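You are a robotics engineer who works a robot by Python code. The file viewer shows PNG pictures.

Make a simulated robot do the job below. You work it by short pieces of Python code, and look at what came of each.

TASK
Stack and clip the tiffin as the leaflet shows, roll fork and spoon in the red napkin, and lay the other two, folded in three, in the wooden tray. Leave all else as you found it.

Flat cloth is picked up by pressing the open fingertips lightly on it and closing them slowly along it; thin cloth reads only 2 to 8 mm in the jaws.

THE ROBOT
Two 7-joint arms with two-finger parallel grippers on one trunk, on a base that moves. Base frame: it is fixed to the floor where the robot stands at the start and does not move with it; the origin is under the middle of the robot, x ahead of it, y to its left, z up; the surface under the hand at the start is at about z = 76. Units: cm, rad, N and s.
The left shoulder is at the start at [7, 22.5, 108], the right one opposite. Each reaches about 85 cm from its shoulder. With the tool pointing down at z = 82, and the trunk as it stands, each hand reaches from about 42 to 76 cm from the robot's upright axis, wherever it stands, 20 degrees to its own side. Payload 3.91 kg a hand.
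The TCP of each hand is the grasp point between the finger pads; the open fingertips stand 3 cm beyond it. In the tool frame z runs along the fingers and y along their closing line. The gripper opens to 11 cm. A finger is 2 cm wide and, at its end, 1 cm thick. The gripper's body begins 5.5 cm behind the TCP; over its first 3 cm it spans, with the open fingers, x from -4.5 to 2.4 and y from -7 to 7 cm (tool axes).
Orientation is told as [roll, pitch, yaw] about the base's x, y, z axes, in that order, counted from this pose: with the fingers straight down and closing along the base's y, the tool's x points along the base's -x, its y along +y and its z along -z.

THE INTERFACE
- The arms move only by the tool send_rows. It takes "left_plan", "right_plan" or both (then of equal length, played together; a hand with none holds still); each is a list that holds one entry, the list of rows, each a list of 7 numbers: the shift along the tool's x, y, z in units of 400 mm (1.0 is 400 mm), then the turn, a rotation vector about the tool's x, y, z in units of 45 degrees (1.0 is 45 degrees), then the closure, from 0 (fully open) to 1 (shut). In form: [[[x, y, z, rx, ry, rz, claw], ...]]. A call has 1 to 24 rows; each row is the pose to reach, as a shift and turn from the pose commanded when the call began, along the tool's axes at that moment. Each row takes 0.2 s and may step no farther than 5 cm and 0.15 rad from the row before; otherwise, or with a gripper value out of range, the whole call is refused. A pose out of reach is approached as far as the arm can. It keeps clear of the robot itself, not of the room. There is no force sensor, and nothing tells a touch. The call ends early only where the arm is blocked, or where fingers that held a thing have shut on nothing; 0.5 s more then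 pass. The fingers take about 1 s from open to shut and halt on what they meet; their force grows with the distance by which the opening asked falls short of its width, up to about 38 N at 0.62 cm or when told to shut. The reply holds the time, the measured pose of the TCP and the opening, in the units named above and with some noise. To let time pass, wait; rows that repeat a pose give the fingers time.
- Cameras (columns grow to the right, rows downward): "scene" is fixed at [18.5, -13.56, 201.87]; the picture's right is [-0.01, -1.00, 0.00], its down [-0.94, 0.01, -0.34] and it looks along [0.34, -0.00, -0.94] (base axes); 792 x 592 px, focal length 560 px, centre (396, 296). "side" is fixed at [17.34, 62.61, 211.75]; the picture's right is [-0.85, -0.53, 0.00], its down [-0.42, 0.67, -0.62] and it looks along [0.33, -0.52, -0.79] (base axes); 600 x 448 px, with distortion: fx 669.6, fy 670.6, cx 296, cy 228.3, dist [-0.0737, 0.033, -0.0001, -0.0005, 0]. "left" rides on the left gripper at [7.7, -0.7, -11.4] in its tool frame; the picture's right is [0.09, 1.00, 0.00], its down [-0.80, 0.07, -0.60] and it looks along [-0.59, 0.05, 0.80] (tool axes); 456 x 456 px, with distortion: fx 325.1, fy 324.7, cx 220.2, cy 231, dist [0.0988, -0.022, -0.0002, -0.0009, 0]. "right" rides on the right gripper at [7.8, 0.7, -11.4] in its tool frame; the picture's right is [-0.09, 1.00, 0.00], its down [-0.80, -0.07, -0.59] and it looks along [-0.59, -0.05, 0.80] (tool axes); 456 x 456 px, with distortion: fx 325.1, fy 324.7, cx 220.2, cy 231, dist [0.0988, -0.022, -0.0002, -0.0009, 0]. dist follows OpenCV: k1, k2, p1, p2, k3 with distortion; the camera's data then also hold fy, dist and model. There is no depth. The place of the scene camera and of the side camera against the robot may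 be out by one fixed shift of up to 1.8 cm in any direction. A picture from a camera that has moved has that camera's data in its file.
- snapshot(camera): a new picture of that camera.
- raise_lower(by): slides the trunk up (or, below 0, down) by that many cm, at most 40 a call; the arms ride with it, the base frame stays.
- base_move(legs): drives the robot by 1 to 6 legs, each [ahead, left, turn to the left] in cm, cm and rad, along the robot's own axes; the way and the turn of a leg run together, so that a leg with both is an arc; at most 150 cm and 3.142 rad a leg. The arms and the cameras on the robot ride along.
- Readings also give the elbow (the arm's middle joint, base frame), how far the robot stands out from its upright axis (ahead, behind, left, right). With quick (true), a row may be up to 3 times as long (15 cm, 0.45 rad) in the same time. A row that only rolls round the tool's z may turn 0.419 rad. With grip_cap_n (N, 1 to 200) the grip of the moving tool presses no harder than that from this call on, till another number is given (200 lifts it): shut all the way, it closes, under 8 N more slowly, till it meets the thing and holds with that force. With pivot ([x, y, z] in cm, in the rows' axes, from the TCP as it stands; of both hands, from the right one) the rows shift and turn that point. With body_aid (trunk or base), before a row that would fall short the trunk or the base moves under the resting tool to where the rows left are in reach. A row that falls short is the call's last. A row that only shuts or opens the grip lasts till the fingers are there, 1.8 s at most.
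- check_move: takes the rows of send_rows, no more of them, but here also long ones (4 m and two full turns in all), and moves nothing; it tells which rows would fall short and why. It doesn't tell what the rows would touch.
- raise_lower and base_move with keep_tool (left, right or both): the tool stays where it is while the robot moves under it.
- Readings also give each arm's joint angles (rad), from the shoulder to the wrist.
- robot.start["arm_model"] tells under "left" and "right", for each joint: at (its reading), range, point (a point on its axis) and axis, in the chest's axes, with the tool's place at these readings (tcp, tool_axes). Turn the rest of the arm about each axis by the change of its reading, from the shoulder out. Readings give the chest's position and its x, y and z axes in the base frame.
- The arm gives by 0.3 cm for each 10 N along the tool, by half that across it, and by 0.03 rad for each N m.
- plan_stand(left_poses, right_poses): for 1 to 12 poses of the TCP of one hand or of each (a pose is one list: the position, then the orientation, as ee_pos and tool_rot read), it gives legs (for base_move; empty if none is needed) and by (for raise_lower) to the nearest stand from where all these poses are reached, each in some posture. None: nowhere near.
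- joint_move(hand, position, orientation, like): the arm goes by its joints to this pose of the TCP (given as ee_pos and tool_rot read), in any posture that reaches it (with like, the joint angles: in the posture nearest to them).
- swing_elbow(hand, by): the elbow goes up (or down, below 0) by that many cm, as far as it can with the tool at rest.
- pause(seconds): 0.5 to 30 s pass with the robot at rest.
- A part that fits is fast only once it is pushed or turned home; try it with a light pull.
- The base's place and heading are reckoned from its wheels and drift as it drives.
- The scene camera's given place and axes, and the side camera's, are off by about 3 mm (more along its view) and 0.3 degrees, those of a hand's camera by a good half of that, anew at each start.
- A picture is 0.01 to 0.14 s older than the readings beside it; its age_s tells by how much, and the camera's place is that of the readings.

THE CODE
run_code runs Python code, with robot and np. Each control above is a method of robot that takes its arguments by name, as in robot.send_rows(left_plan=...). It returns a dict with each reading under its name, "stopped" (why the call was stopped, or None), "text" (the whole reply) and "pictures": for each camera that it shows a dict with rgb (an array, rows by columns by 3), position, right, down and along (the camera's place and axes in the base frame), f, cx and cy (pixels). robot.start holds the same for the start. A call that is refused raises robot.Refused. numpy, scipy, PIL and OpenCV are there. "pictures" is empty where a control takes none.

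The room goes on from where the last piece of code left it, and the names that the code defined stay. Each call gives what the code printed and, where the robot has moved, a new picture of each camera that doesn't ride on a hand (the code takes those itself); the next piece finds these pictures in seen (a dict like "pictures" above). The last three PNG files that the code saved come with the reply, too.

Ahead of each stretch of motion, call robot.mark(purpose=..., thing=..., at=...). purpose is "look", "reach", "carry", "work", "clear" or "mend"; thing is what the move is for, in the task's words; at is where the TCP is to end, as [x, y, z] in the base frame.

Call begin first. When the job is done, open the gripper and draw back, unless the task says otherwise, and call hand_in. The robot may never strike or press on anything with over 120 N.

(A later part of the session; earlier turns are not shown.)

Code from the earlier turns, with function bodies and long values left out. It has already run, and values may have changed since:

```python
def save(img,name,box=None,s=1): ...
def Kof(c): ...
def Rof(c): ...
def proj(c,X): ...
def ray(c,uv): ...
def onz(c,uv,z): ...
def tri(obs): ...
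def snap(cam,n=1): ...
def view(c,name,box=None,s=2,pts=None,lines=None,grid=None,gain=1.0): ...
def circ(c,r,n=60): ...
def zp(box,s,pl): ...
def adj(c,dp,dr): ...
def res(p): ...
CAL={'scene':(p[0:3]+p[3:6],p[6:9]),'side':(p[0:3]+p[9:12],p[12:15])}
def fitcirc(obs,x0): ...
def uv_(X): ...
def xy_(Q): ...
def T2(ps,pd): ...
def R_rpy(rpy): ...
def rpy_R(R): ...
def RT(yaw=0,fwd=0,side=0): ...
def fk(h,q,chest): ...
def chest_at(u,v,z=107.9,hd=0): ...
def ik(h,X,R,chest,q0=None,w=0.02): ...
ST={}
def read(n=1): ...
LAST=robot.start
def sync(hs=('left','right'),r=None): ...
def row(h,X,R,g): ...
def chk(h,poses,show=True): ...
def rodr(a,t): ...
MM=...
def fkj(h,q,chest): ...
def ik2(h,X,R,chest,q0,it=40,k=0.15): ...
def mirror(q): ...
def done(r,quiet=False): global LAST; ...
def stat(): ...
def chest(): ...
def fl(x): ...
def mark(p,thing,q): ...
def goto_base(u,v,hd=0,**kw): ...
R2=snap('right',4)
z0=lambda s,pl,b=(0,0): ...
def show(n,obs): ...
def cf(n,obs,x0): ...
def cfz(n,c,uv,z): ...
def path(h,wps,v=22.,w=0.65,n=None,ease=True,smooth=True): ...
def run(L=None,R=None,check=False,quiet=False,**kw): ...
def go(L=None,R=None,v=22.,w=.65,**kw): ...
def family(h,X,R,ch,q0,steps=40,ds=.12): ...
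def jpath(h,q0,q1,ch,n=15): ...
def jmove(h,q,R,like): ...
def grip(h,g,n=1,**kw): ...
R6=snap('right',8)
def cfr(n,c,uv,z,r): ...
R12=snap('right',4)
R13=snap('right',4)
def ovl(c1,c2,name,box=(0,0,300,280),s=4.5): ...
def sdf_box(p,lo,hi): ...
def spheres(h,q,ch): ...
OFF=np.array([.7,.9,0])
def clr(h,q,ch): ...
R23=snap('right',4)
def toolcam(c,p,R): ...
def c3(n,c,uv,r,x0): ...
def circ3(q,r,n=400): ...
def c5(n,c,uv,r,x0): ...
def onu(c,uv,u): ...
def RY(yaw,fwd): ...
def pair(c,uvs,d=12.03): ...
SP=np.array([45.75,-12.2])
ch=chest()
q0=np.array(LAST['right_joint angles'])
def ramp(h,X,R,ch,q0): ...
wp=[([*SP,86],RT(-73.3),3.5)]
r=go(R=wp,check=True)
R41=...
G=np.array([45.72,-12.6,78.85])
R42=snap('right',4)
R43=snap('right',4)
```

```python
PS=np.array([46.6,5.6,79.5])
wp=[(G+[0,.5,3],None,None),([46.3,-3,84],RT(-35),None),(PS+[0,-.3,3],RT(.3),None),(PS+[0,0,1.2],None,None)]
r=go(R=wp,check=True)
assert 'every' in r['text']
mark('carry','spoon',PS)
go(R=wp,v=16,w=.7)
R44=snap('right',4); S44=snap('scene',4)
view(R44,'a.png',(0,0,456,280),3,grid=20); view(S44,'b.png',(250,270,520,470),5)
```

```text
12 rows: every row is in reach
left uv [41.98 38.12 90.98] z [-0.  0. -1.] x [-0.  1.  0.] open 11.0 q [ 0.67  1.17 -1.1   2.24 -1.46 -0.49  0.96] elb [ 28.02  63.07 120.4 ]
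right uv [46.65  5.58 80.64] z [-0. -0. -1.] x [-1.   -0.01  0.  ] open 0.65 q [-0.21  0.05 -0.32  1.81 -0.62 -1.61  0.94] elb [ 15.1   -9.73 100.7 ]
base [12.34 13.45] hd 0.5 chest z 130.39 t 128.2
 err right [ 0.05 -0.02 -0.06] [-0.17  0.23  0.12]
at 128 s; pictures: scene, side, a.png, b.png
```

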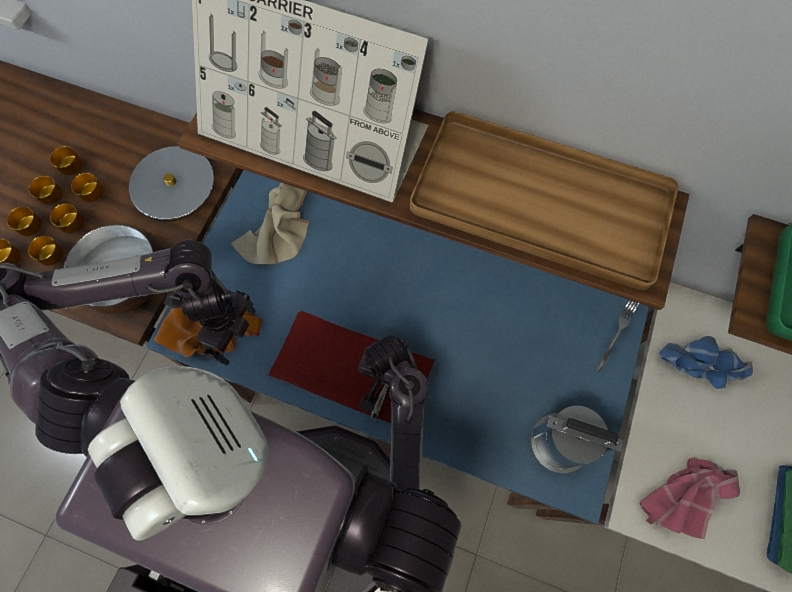

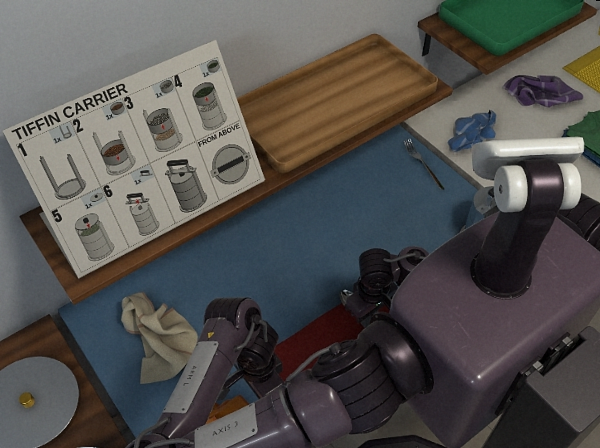

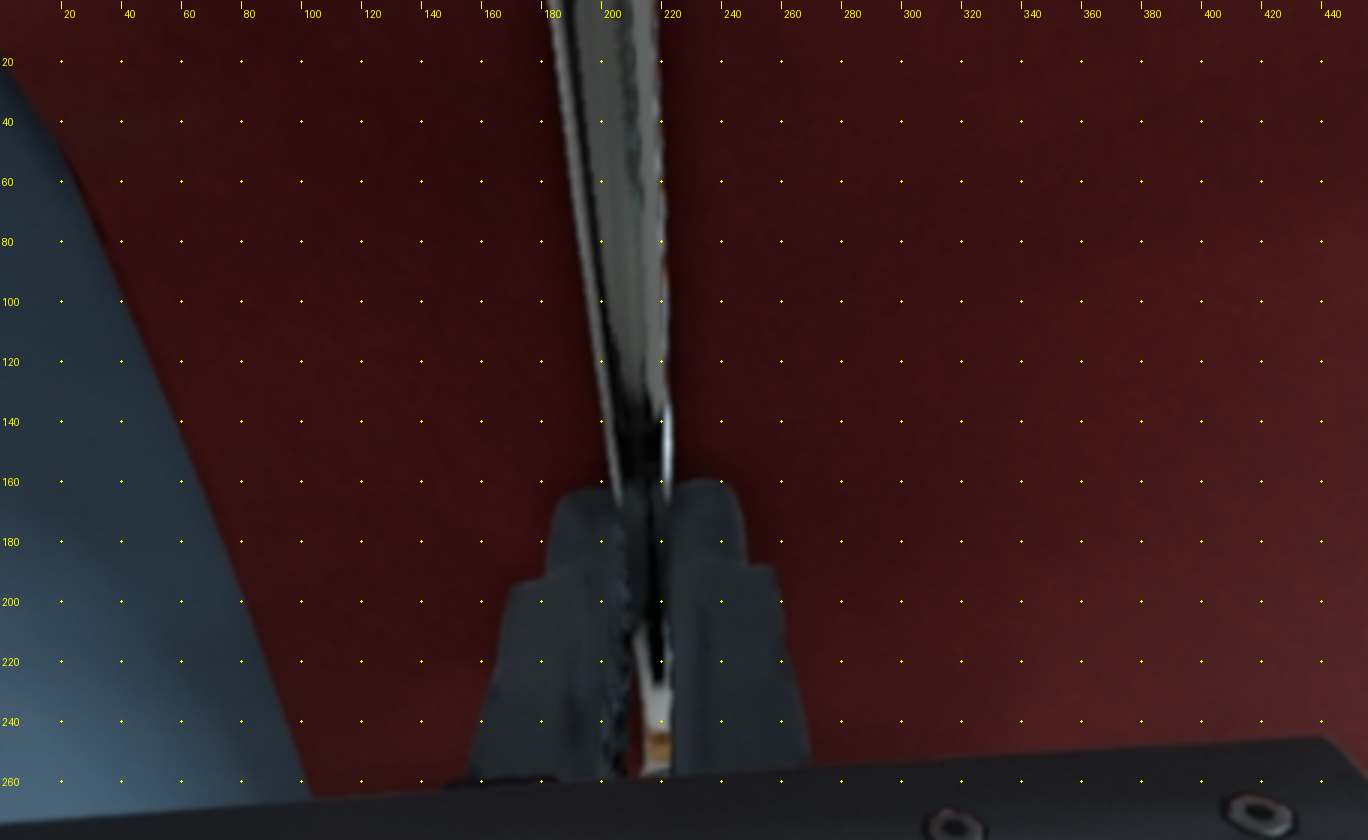

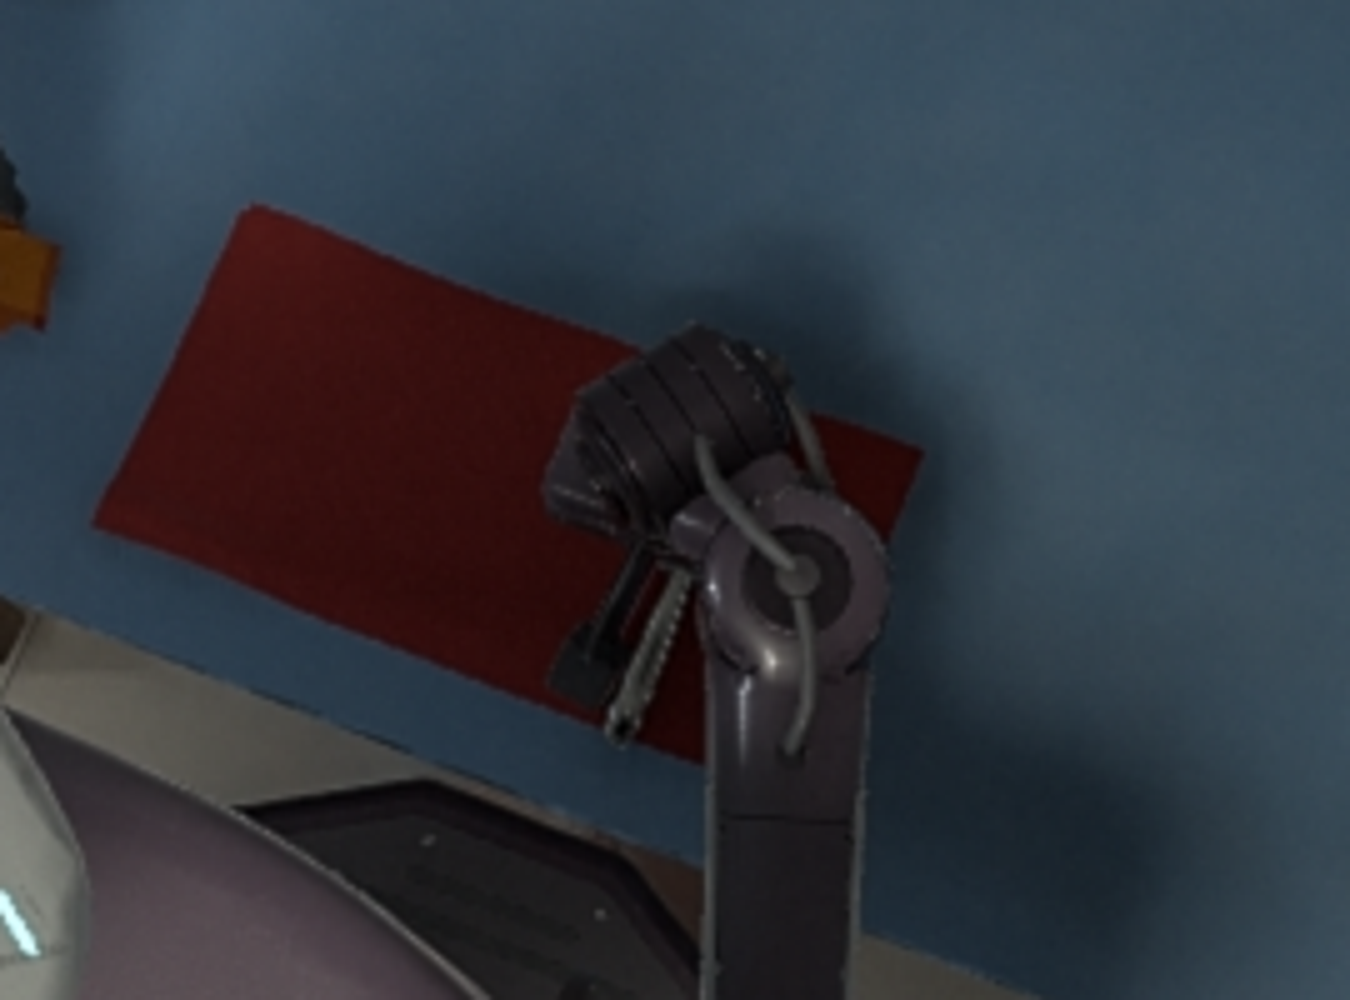

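```python
go(R=[(PS,None,None)],v=4)
mark('clear','spoon',PS+[0,0,6])
grip('right',2.6,quiet=True)
def clr(h,q,ch):
    S_=spheres(h,q,ch)
    a=min(sdf_box(uv_(p)-OFF,[70.3,-39.3,106],[95,60,108.5])-r for p,r in S_)
    def tif(p):
        p=p-OFF+[.7,.9,0]; d=np.array([np.hypot(p[0]-48.4,p[1]+34.6)-5.8,p[2]-91])
        return min(np.linalg.norm(np.maximum(d,0))+min(d.max(),0),sdf_box(p,[47,-42,76],[49.7,-27.3,93.7]),sdf_box(p,[47.3,-39.4,90],[49.4,-29.8,97.7]))
    b=min(tif(uv_(p))-r for p,r in S_)
    return round(float(a),1),round(float(b),1)
print(uv_(onz(R23,[(19.5,15),(40,67),(62,117),(82,160.5)],76.4)), uv_(onz(R2,z0(5,[(362,742),(343,990),(328,1157)],(140,0)),76.4)))
ch=chest()
for tilt in (10,15,20,25):
    RF=RY(-10.2,tilt); Gf=np.array([72.0,-39.6,76.0])-3*uv_(RF[:,2])
    fam=family('right',xy_(Gf),RF,ch,np.array([.8,.6,-.3,.6,0,-.6,0.]),steps=50)
    print(tilt,[(int(uv_(fkj('right',q_,ch)[2][3])[2]),round(q_[3],2).item(),clr('right',q_,ch)) for q_ in fam[::8]])
```

```text
left uv [41.97 38.15 90.97] z [ 0.  0. -1.] x [-0.  1.  0.] open 11.0 q [ 0.67  1.17 -1.1   2.24 -1.46 -0.49  0.95] elb [ 27.93  63.03 120.4 ]
right uv [46.61  5.62 79.5 ] z [-0. -0. -1.] x [-1.   -0.01  0.  ] open 0.65 q [-0.2   0.07 -0.34  1.78 -0.61 -1.57  0.96] elb [ 15.48 -10.45 100.6 ]
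base [12.34 13.45] hd 0.5 chest z 130.39 t 129.1
 err right [0.01 0.02 0.  ] [-0.17  0.23  0.12]
[[ 66.6  -38.37  76.4 ]
 [ 71.71 -39.72  76.4 ]
 [ 78.67 -41.26  76.4 ]
 [ 87.49 -43.05  76.4 ]] [[ 66.59 -38.56  76.4 ]
 [ 77.83 -40.53  76.4 ]
 [ 86.89 -42.2   76.4 ]]
10 [(115, 0.13, (3.3, 5.6))]
15 [(116, 0.08, (4.4, 4.6)), (110, 0.45, (4.4, 2.0)), (110, 0.47, (4.4, 3.5)), (116, 0.1, (1.0, 4.6))]
20 [(121, 0.64, (4.3, 3.6)), (119, 0.52, (2.8, 3.6)), (116, 0.35, (2.8, 3.6)), (114, 0.35, (5.2, 3.6)), (110, 0.51, (5.8, 1.3)), (108, 0.65, (5.8, -0.2)), (109, 0.6, (5.0, 3.4)), (114, 0.42, (1.6, 3.6)), (117, 0.32, (2.0, 3.6))]
25 [(122, 0.75, (6.3, 2.7)), (119, 0.7, (5.3, 2.7)), (116, 0.61, (5.4, 2.7)), (112, 0.58, (7.4, 2.7)), (108, 0.65, (7.4, -0.5)), (106, 0.75, (7.4, -1.5)), (108, 0.73, (7.1, 2.1)), (113, 0.62, (3.7, 2.7)), (117, 0.58, (3.8, 2.7))]
at 130 s; pictures: scene, side
```

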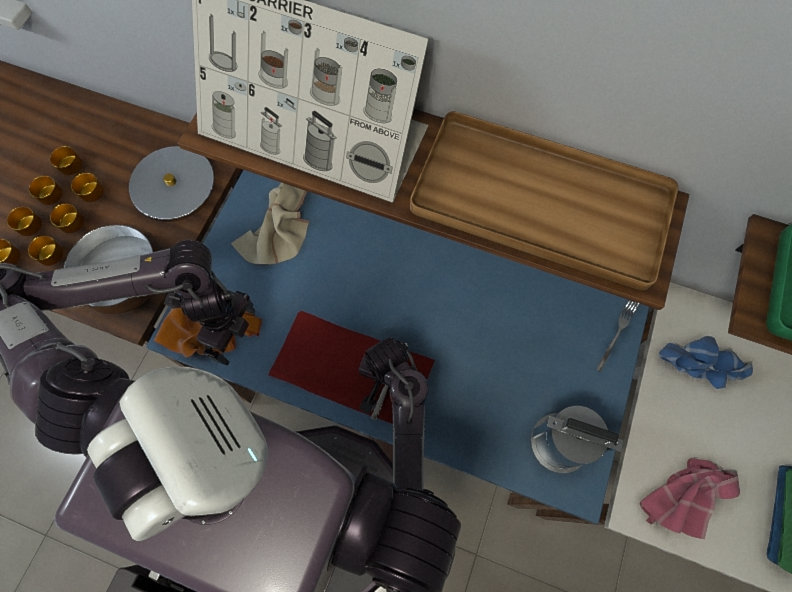

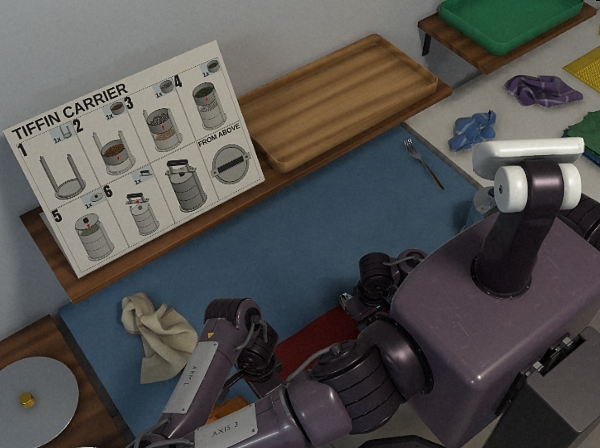

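```python
def sim(h,pl,q=None,ch=None,k=0.05):
    ch=ch or chest(); q=np.array(LAST[h+'_joint angles']) if q is None else q; out=[]
    for X,R,g in pl:
        q,e,mg,P_=ik2(h,X,R,ch,q,it=9,k=k); out.append((uv_(X).round(1).tolist(),round(float(e),2),round(float(mg),2),clr(h,q,ch),int(uv_(P_[3])[2])))
    return out
RF=RY(-10.5,14); Gf=np.array([71.7,-39.55,76.0])-3*uv_(RF[:,2])+[0,0,.24]; print(Gf)
wp=[(PS+[0,0,6],None,None),([58,-8,89],RY(-5,7),3),([66,-24,90],RY(-10,14),None),([68.3,-38.5,86],RF,None)]
pl=path('right',wp+[(Gf+[-.6,0,2.5],None,None),(Gf,None,None)])
for o in sim('right',pl): print(o)
r=run(None,pl,check=True)
```

```text
[ 70.99 -39.42  79.15]
([46.6, 5.6, 81.8], 0.0, 0.37, (19.4, 21.7), 100)
([46.6, 5.6, 85.4], 0.0, 0.26, (18.9, 22.8), 100)
([47.4, 4.7, 86.6], 0.0, 0.24, (18.1, 22.5), 100)
([49.8, 2.2, 87.6], 0.0, 0.24, (15.8, 20.7), 100)
([52.9, -1.4, 88.2], 0.0, 0.24, (12.9, 18.1), 100)
([56.0, -5.1, 88.7], 0.0, 0.26, (10.1, 15.2), 100)
([58.3, -8.5, 89.1], 0.0, 0.28, (8.1, 13.1), 100)
([60.4, -11.8, 89.4], 0.0, 0.31, (6.4, 11.5), 100)
([62.3, -15.1, 89.6], 0.0, 0.34, (4.9, 9.4), 101)
([64.1, -18.6, 89.9], 0.0, 0.37, (3.6, 7.5), 101)
([65.5, -22.1, 90.0], 0.0, 0.42, (2.8, 5.9), 101)
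([66.3, -25.8, 89.9], 0.0, 0.45, (2.4, 4.7), 102)
([66.9, -30.1, 89.4], 0.0, 0.5, (2.6, 3.9), 103)
([67.3, -34.4, 88.3], 0.0, 0.56, (2.7, 3.5), 104)
([67.9, -37.6, 86.9], 0.0, 0.65, (2.2, 3.2), 105)
([69.0, -39.0, 84.8], 0.0, 0.76, (1.6, 2.7), 107)
([70.6, -39.4, 81.0], 0.0, 0.58, (2.7, 2.2), 109)
([71.0, -39.4, 79.2], 0.0, 0.42, (4.1, 2.2), 111)
18 rows: every row is in reach
at 130 s; pictures: scene, side
```

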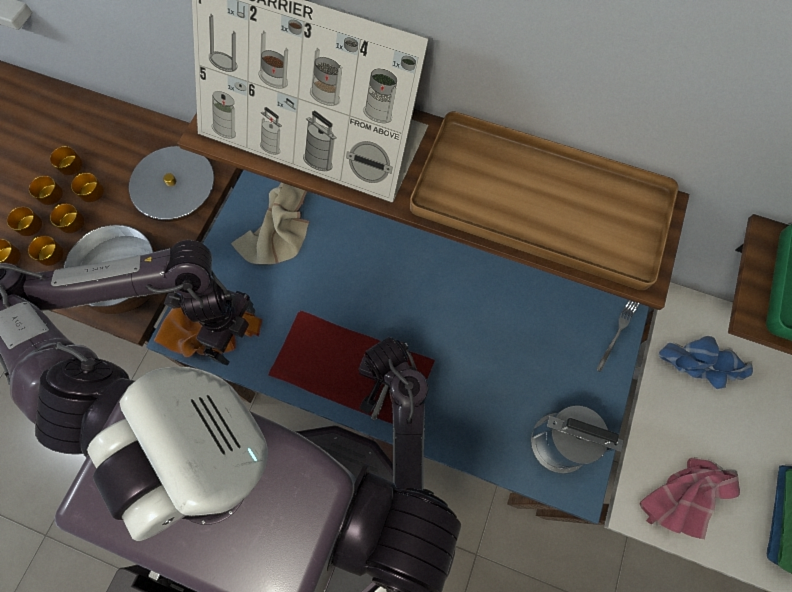

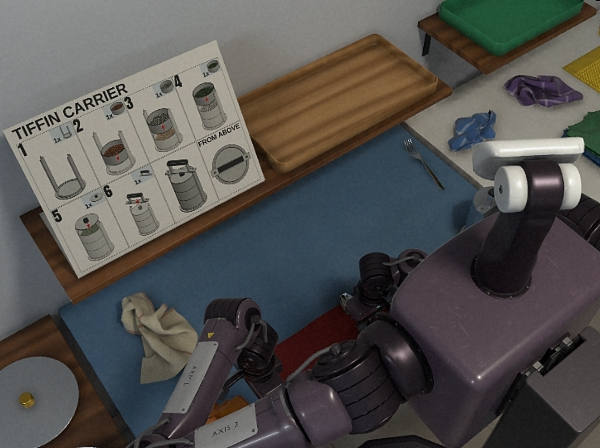

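```python
X,e=tri([(R6,(354.5,178)),(R12,(367.3,191))]); print('column foot',uv_(X),e)
X,e=tri([(R6,(369,142)),(R12,(385.7,153.7))]); print('base led',uv_(X),e)
print(uv_(onz(R6,[(354.5,178),(346,227),(400,172)],X[2])))
for u,z in [(18,136),(19,137),(20,138)]:
    ch=chest_at(u,13.45,z,.55); sv=dict(ST['right'])
    ST['right']['p']=xy_([46.6+u-12.34,5.6,79.5+z-130.4])
    wp=[([60,-12,88],RY(-5,7),3),([65,-27,88],RY(-10,14),None),([66.5,-38.3,84.5],RF,None),(Gf+[-1.2,0.2,2],None,None),(Gf,None,None)]
    o=sim('right',path('right',wp),ch=ch); ST['right']=sv
    print(u,z,[(a[1],a[2],a[3]) for a in o[4:]])
```

```text
column foot [ 5.49  7.46 21.84] [array([-0.2,  0.1]), array([ 0.2, -0.1])]
base led [ 5.82 -6.05 27.64] [array([-0.1,  0.1]), array([ 0.1, -0.1])]
[[ 7.79  4.21 27.64]
 [ 7.7  21.39 27.64]
 [-4.13  3.59 27.64]]
18 136 [(0.0, 0.39, (7.5, 10.8)), (0.0, 0.4, (6.6, 8.2)), (0.0, 0.44, (5.7, 5.9)), (0.0, 0.48, (5.1, 4.2)), (0.0, 0.53, (4.7, 3.2)), (0.0, 0.61, (4.5, 3.0)), (0.0, 0.7, (4.2, 1.9)), (0.0, 0.77, (3.9, 1.0)), (0.0, 0.7, (3.2, 3.4)), (0.0, 0.5, (4.1, 3.7))]
19 137 [(0.0, 0.41, (7.4, 10.6)), (0.0, 0.43, (6.5, 8.0)), (0.0, 0.46, (5.7, 5.9)), (0.0, 0.5, (5.1, 4.3)), (0.0, 0.55, (4.7, 3.5)), (0.0, 0.63, (4.5, 3.3)), (0.0, 0.68, (4.2, 1.9)), (0.0, 0.75, (3.8, 1.0)), (0.0, 0.7, (3.2, 3.4)), (0.0, 0.5, (4.1, 4.1))]
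20 138 [(0.0, 0.44, (7.3, 10.5)), (0.0, 0.45, (6.5, 8.0)), (0.0, 0.48, (5.7, 5.9)), (0.0, 0.53, (5.1, 4.5)), (0.0, 0.58, (4.7, 3.9)), (0.0, 0.63, (4.5, 3.5)), (0.0, 0.67, (4.2, 1.8)), (0.0, 0.74, (3.8, 1.0)), (0.0, 0.69, (3.2, 3.4)), (0.0, 0.5, (4.1, 4.5))]
at 130 s; pictures: none, as the robot has not moved
```

```python
wp=[(PS+[0,0,4.5],None,None),([59,-6,85],RY(-5,8),3),([68,-18,82.5],RY(-10,14),None),([70.2,-30,81.6],RF,None)]
wp2=[([70.5,-39.3,81.2],None,None)]
pl=path('right',wp+wp2+[(Gf,None,None)])
print([o[3] for o in sim('right',pl)])
r=run(None,pl,check=True)
assert 'every' in r['text']
mark('reach','fork',Gf)
go(R=wp,v=20)
print(clr('right',np.array(LAST['right_joint angles']),chest()),[o[3] for o in sim('right',path('right',wp2+[(Gf,None,None)]))])
R45=snap('right',4); S45=snap('scene',6)
view(R45,'a.png',(0,0,456,280),3,grid=20,pts=xy_([[71.7,-39.55,76.4]])); view(S45,'b.png',(250,270,520,470),5,gain=1.3)
```

```text
[(19.4, 21.6), (19.1, 22.3), (18.2, 21.3), (16.0, 19.2), (13.1, 16.7), (10.4, 14.3), (8.5, 12.3), (6.6, 10.5), (5.0, 8.8), (3.9, 7.2), (3.5, 5.8), (3.0, 4.3), (2.6, 3.0), (2.5, 1.7), (2.5, 1.2), (2.5, 2.2), (2.7, 2.9), (4.1, 2.8)]
18 rows: every row is in reach
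left uv [41.97 38.06 90.99] z [-0.  0. -1.] x [-0.  1.  0.] open 11.0 q [ 0.66  1.17 -1.1   2.24 -1.46 -0.49  0.96] elb [ 27.93  63.03 120.5 ]
right uv [ 70.16 -29.9   81.54] z [ 0.23 -0.04 -0.97] x [-0.95  0.18 -0.24] open 2.95 q [ 0.41  0.34  0.28  1.01 -0.65 -1.18  0.46] elb [ 32.32 -19.39 105.3 ]
base [12.34 13.45] hd 0.5 chest z 130.36 t 134.0
 err right [-0.04  0.1  -0.06] [0.03 0.19 0.03]
(2.4, 1.4) [(2.5, 1.2), (2.5, 2.2), (2.6, 2.7), (4.1, 2.6)]
at 134 s; pictures: scene, side, a.png, b.png
```

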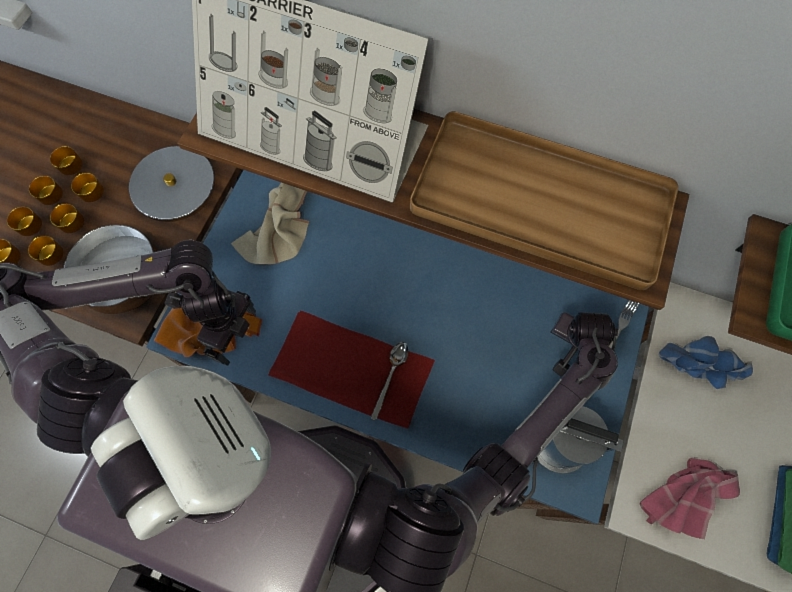

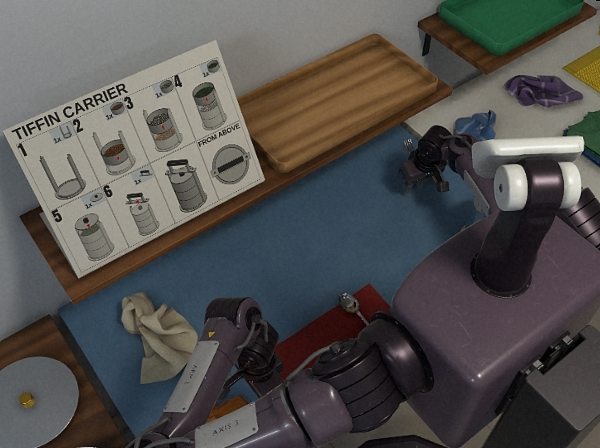

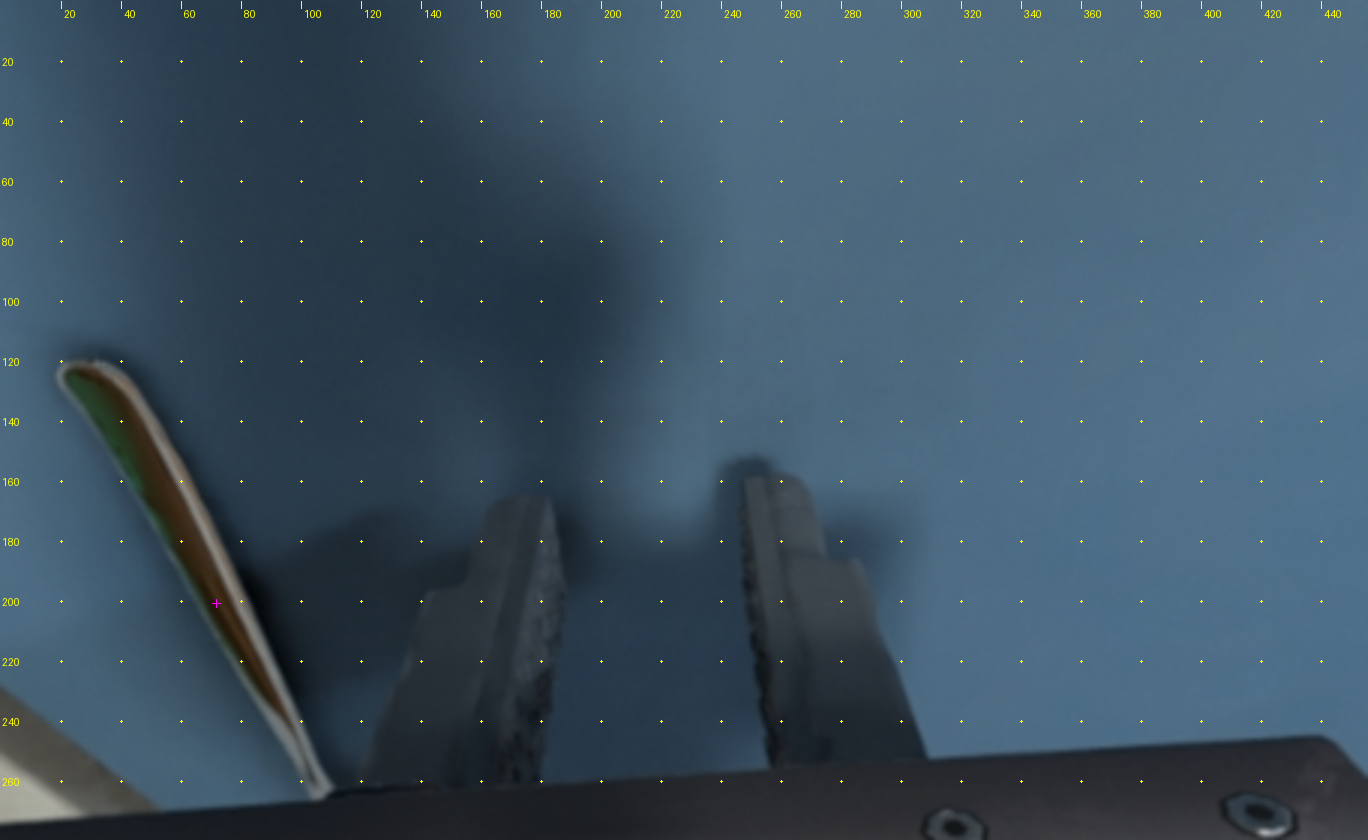

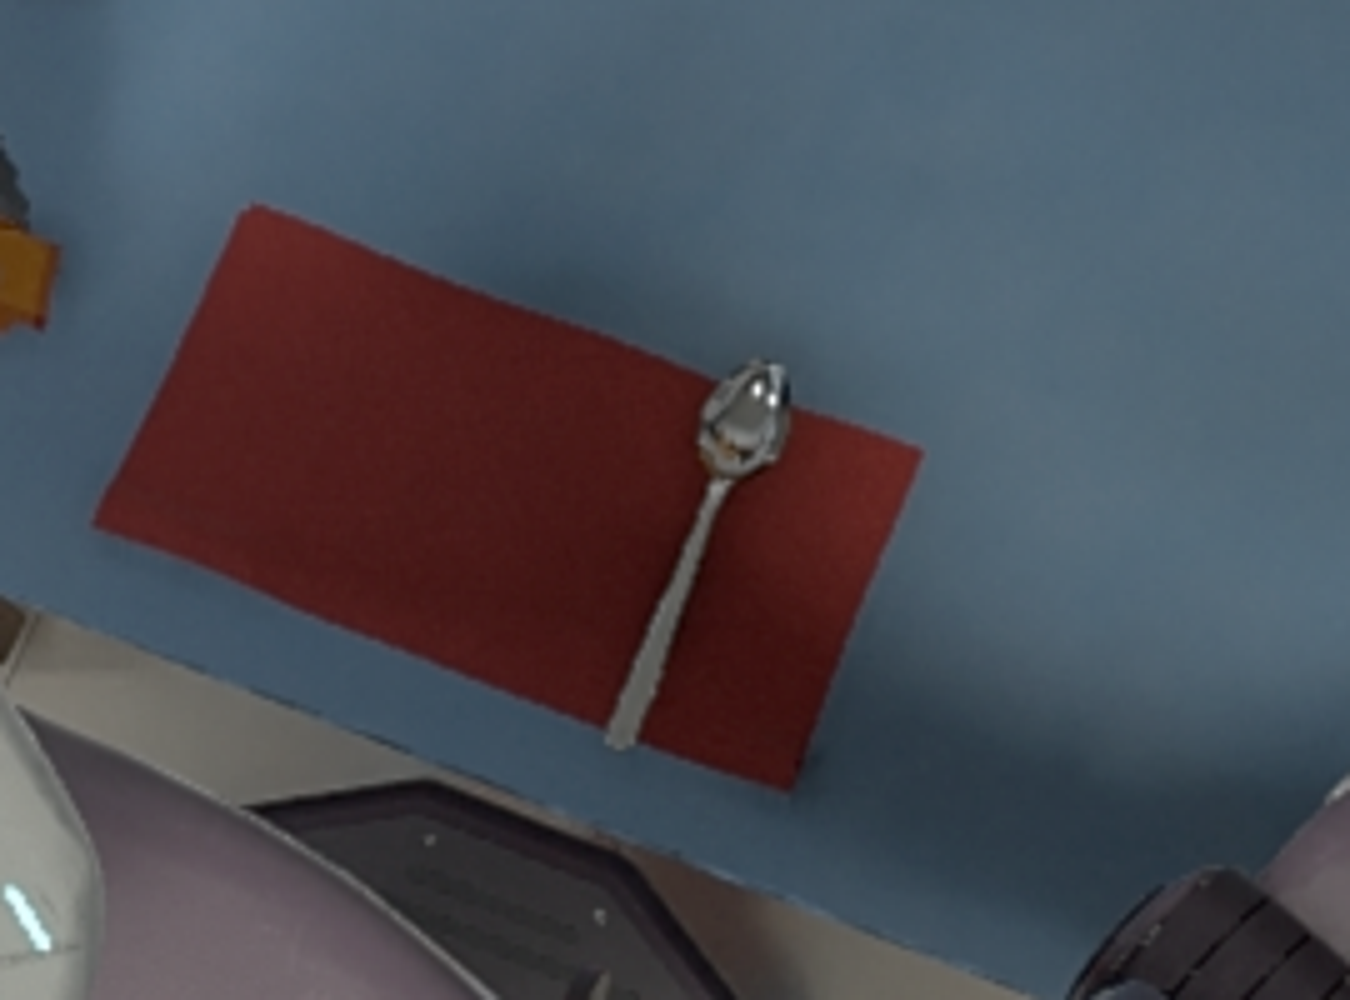

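```python
go(R=[([70.7,-34,82.0],None,None),([70.8,-39.3,81.0],None,None)],v=10)
print(clr('right',np.array(LAST['right_joint angles']),chest()))
R46=snap('right',4)
view(R46,'a.png',(100,0,340,280),4,grid=10,pts=xy_([[71.7,-39.55,76.4]]))
```

```text
left uv [41.97 38.03 91.  ] z [-0.  0. -1.] x [-0.  1.  0.] open 11.0 q [ 0.66  1.17 -1.1   2.24 -1.46 -0.49  0.96] elb [ 27.93  63.03 120.5 ]
right uv [ 70.87 -39.19  80.97] z [ 0.23 -0.04 -0.97] x [-0.95  0.18 -0.24] open 2.95 q [ 0.61  0.49  0.28  0.61 -0.59 -1.03  0.25] elb [ 36.05 -23.52 110.  ]
base [12.34 13.45] hd 0.5 chest z 130.36 t 136.3
 err right [ 0.07  0.11 -0.03] [0.03 0.19 0.03]
(2.4, 2.8)
at 136 s; pictures: scene, side, a.png
```

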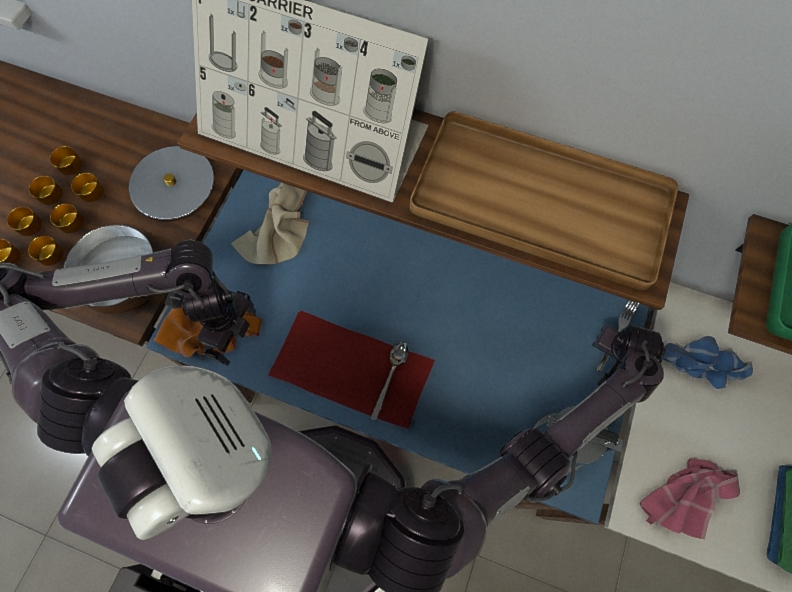

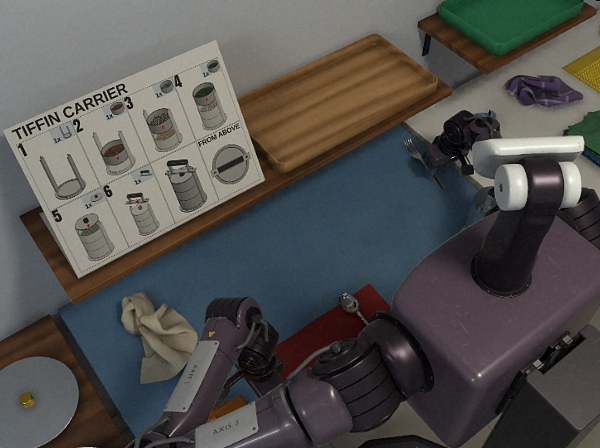

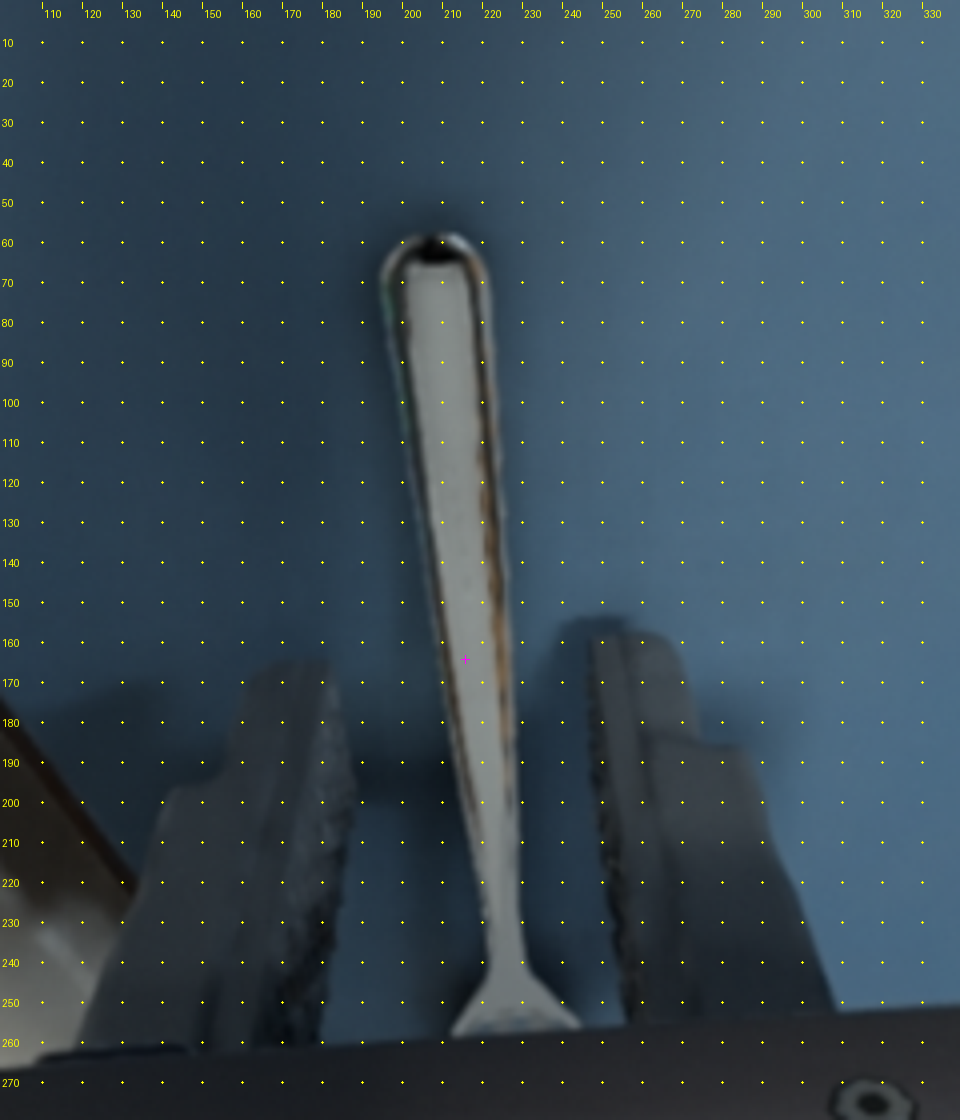

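```python
print(uv_(onz(R46,[(208,58),(219,164),(226.5,240)],76.5)))
Gf=np.array([71.3,-39.5,79.08])
go(R=[(Gf,None,None)],v=5)
grip('right',0)
R47=snap('right',4)
CALS=CAL['scene']
Sx=adj(S45,*CALS)
print('napkin',uv_(onz(Sx,zp((250,270),5,[(792,795),(925,453),(248,205),(94,524)]),76.2))+OFF)
print('spoon',uv_(onz(Sx,zp((250,270),5,[(619,748),(722,478),(767,359),(745,420)]),77))+OFF)
view(R47,'a.png',(100,0,340,280),4,grid=10)
```

```text
[[ 66.47 -38.38  76.5 ]
 [ 71.64 -39.37  76.5 ]
 [ 78.1  -40.63  76.5 ]]
left uv [41.97 38.03 91.  ] z [-0.  0. -1.] x [-0.  1.  0.] open 11.0 q [ 0.66  1.17 -1.1   2.24 -1.46 -0.49  0.96] elb [ 27.93  63.03 120.5 ]
right uv [ 71.43 -39.46  79.15] z [ 0.24 -0.04 -0.97] x [-0.95  0.18 -0.24] open 2.95 q [ 0.7   0.5   0.23  0.43 -0.49 -0.94  0.15] elb [ 37.7  -23.64 111.6 ]
base [12.34 13.45] hd 0.5 chest z 130.36 t 137.2
 err right [0.13 0.04 0.07] [0.01 0.08 0.03]
left uv [41.95 38.08 90.99] z [-0.  0. -1.] x [-0.  1.  0.] open 11.0 q [ 0.66  1.17 -1.1   2.24 -1.46 -0.49  0.96] elb [ 27.93  63.03 120.5 ]
right uv [ 71.46 -39.35  79.15] z [ 0.24 -0.04 -0.97] x [-0.95  0.18 -0.24] open 0.89 q [ 0.7   0.5   0.23  0.42 -0.49 -0.93  0.15] elb [ 37.89 -23.56 111.7 ]
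base [12.34 13.46] hd 0.6 chest z 130.36 t 138.2
 err right [0.16 0.15 0.07] [0.01 0.08 0.03]
napkin [[38.72 -2.02 76.2 ]
 [55.42 -2.39 76.2 ]
 [55.39 31.81 76.2 ]
 [38.81 32.08 76.2 ]]
spoon [[37.82  5.83 77.  ]
 [50.82  5.89 77.  ]
 [56.83  5.94 77.  ]
 [53.74  5.87 77.  ]]
at 138 s; pictures: scene, side, a.png
```

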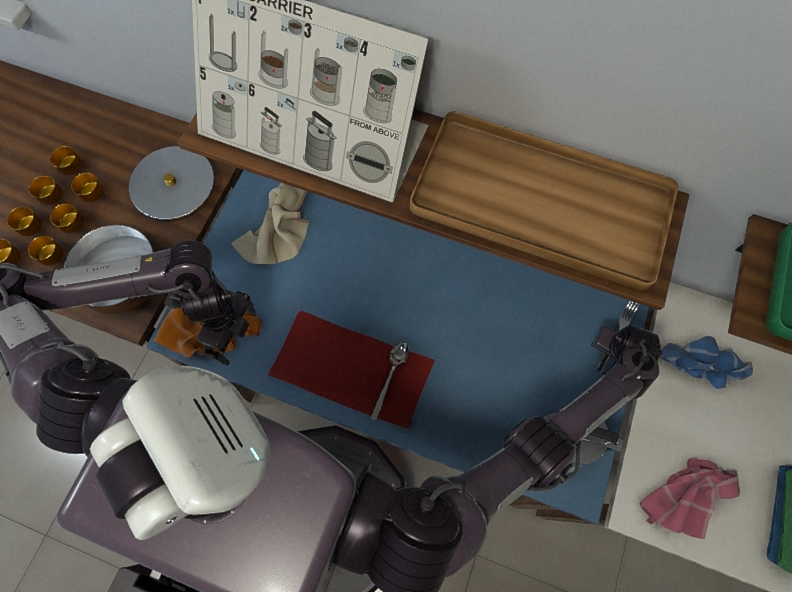

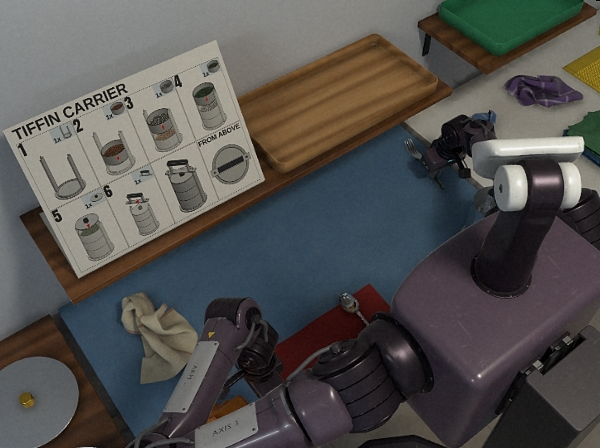

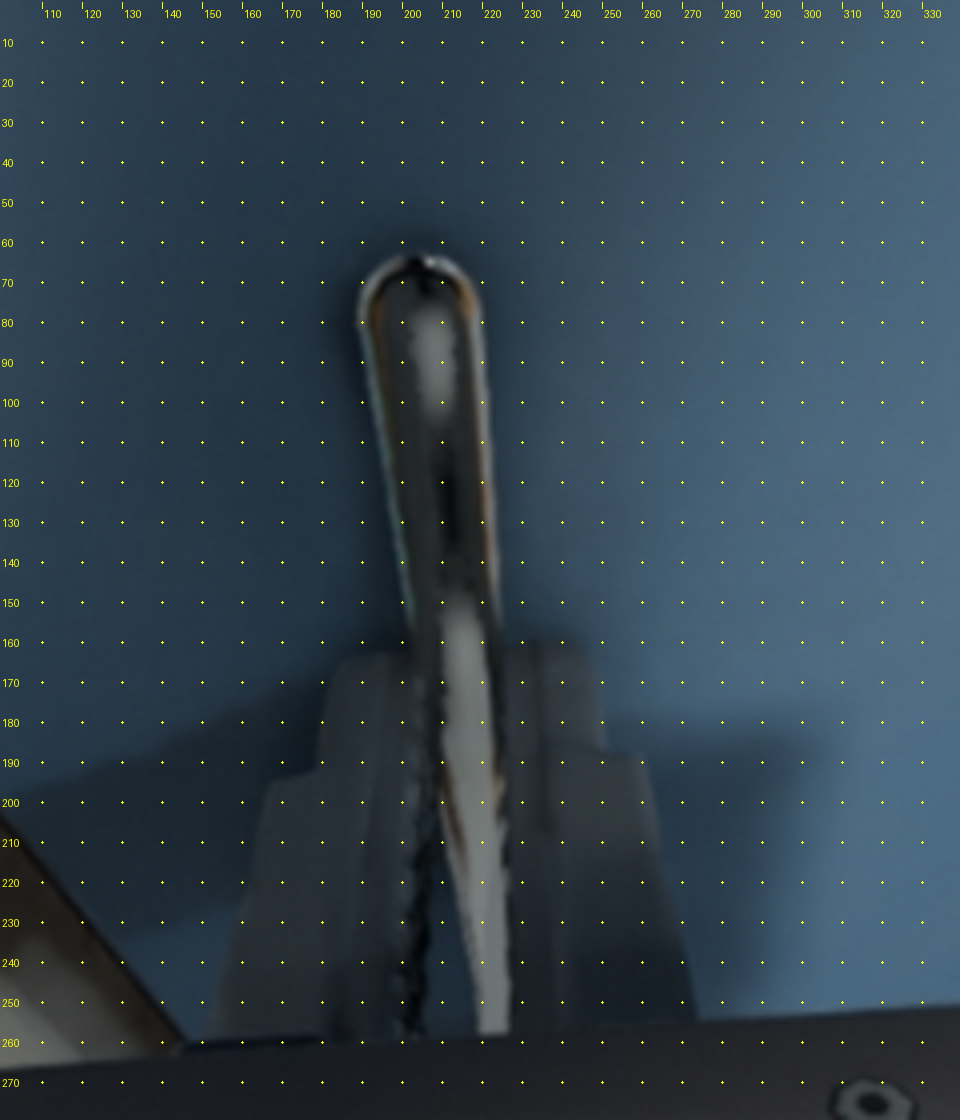

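```python
PF=np.array([41.8,5.6,80.45]); RP=RY(0.3,14)
wp=[([70.8,-39.2,81.2],None,None),([70.7,-34,82.0],None,None),([69.5,-24,82.2],None,None),([62,-10,84],RY(-7,14),None),([47,3.5,85],RP,None),(PF+[0,0,2],None,None)]
pl=path('right',wp,v=17); print([o[3] for o in sim('right',pl)][:9])
r=run(None,pl,check=True); assert 'every' in r['text']
mark('carry','fork',PF)
run(None,pl)
R48=snap('right',4); D48=snap('side',4); S48=snap('scene',4)
view(R48,'a.png',(100,0,340,280),4,grid=10); view(D48,'b.png',(310,270,410,350),10,gain=1.4);view(S48,'c.png',(340,320,450,440),8,gain=1.4)
```

```text
[(2.6, 3.0), (2.0, 2.5), (1.9, 1.7), (2.0, 1.6), (2.3, 2.7), (2.7, 3.9), (3.3, 4.7), (4.4, 5.9), (5.8, 7.1)]
19 rows: every row is in reach
left uv [41.96 38.13 90.97] z [-0.  0. -1.] x [-0.  1.  0.] open 11.0 q [ 0.67  1.17 -1.1   2.24 -1.46 -0.49  0.95] elb [ 27.93  63.03 120.4 ]
right uv [41.88  5.64 82.42] z [ 0.24  0.   -0.97] x [-0.97 -0.   -0.24] open 0.89 q [-0.17  0.55 -0.79  2.07 -0.29 -1.39  1.22] elb [ 16.42 -23.47 104.2 ]
base [12.34 13.45] hd 0.5 chest z 130.36 t 142.9
 err right [ 0.08  0.04 -0.03] [-0.    0.19 -0.17]
at 143 s; pictures: scene, side, a.png, b.png, c.png
```

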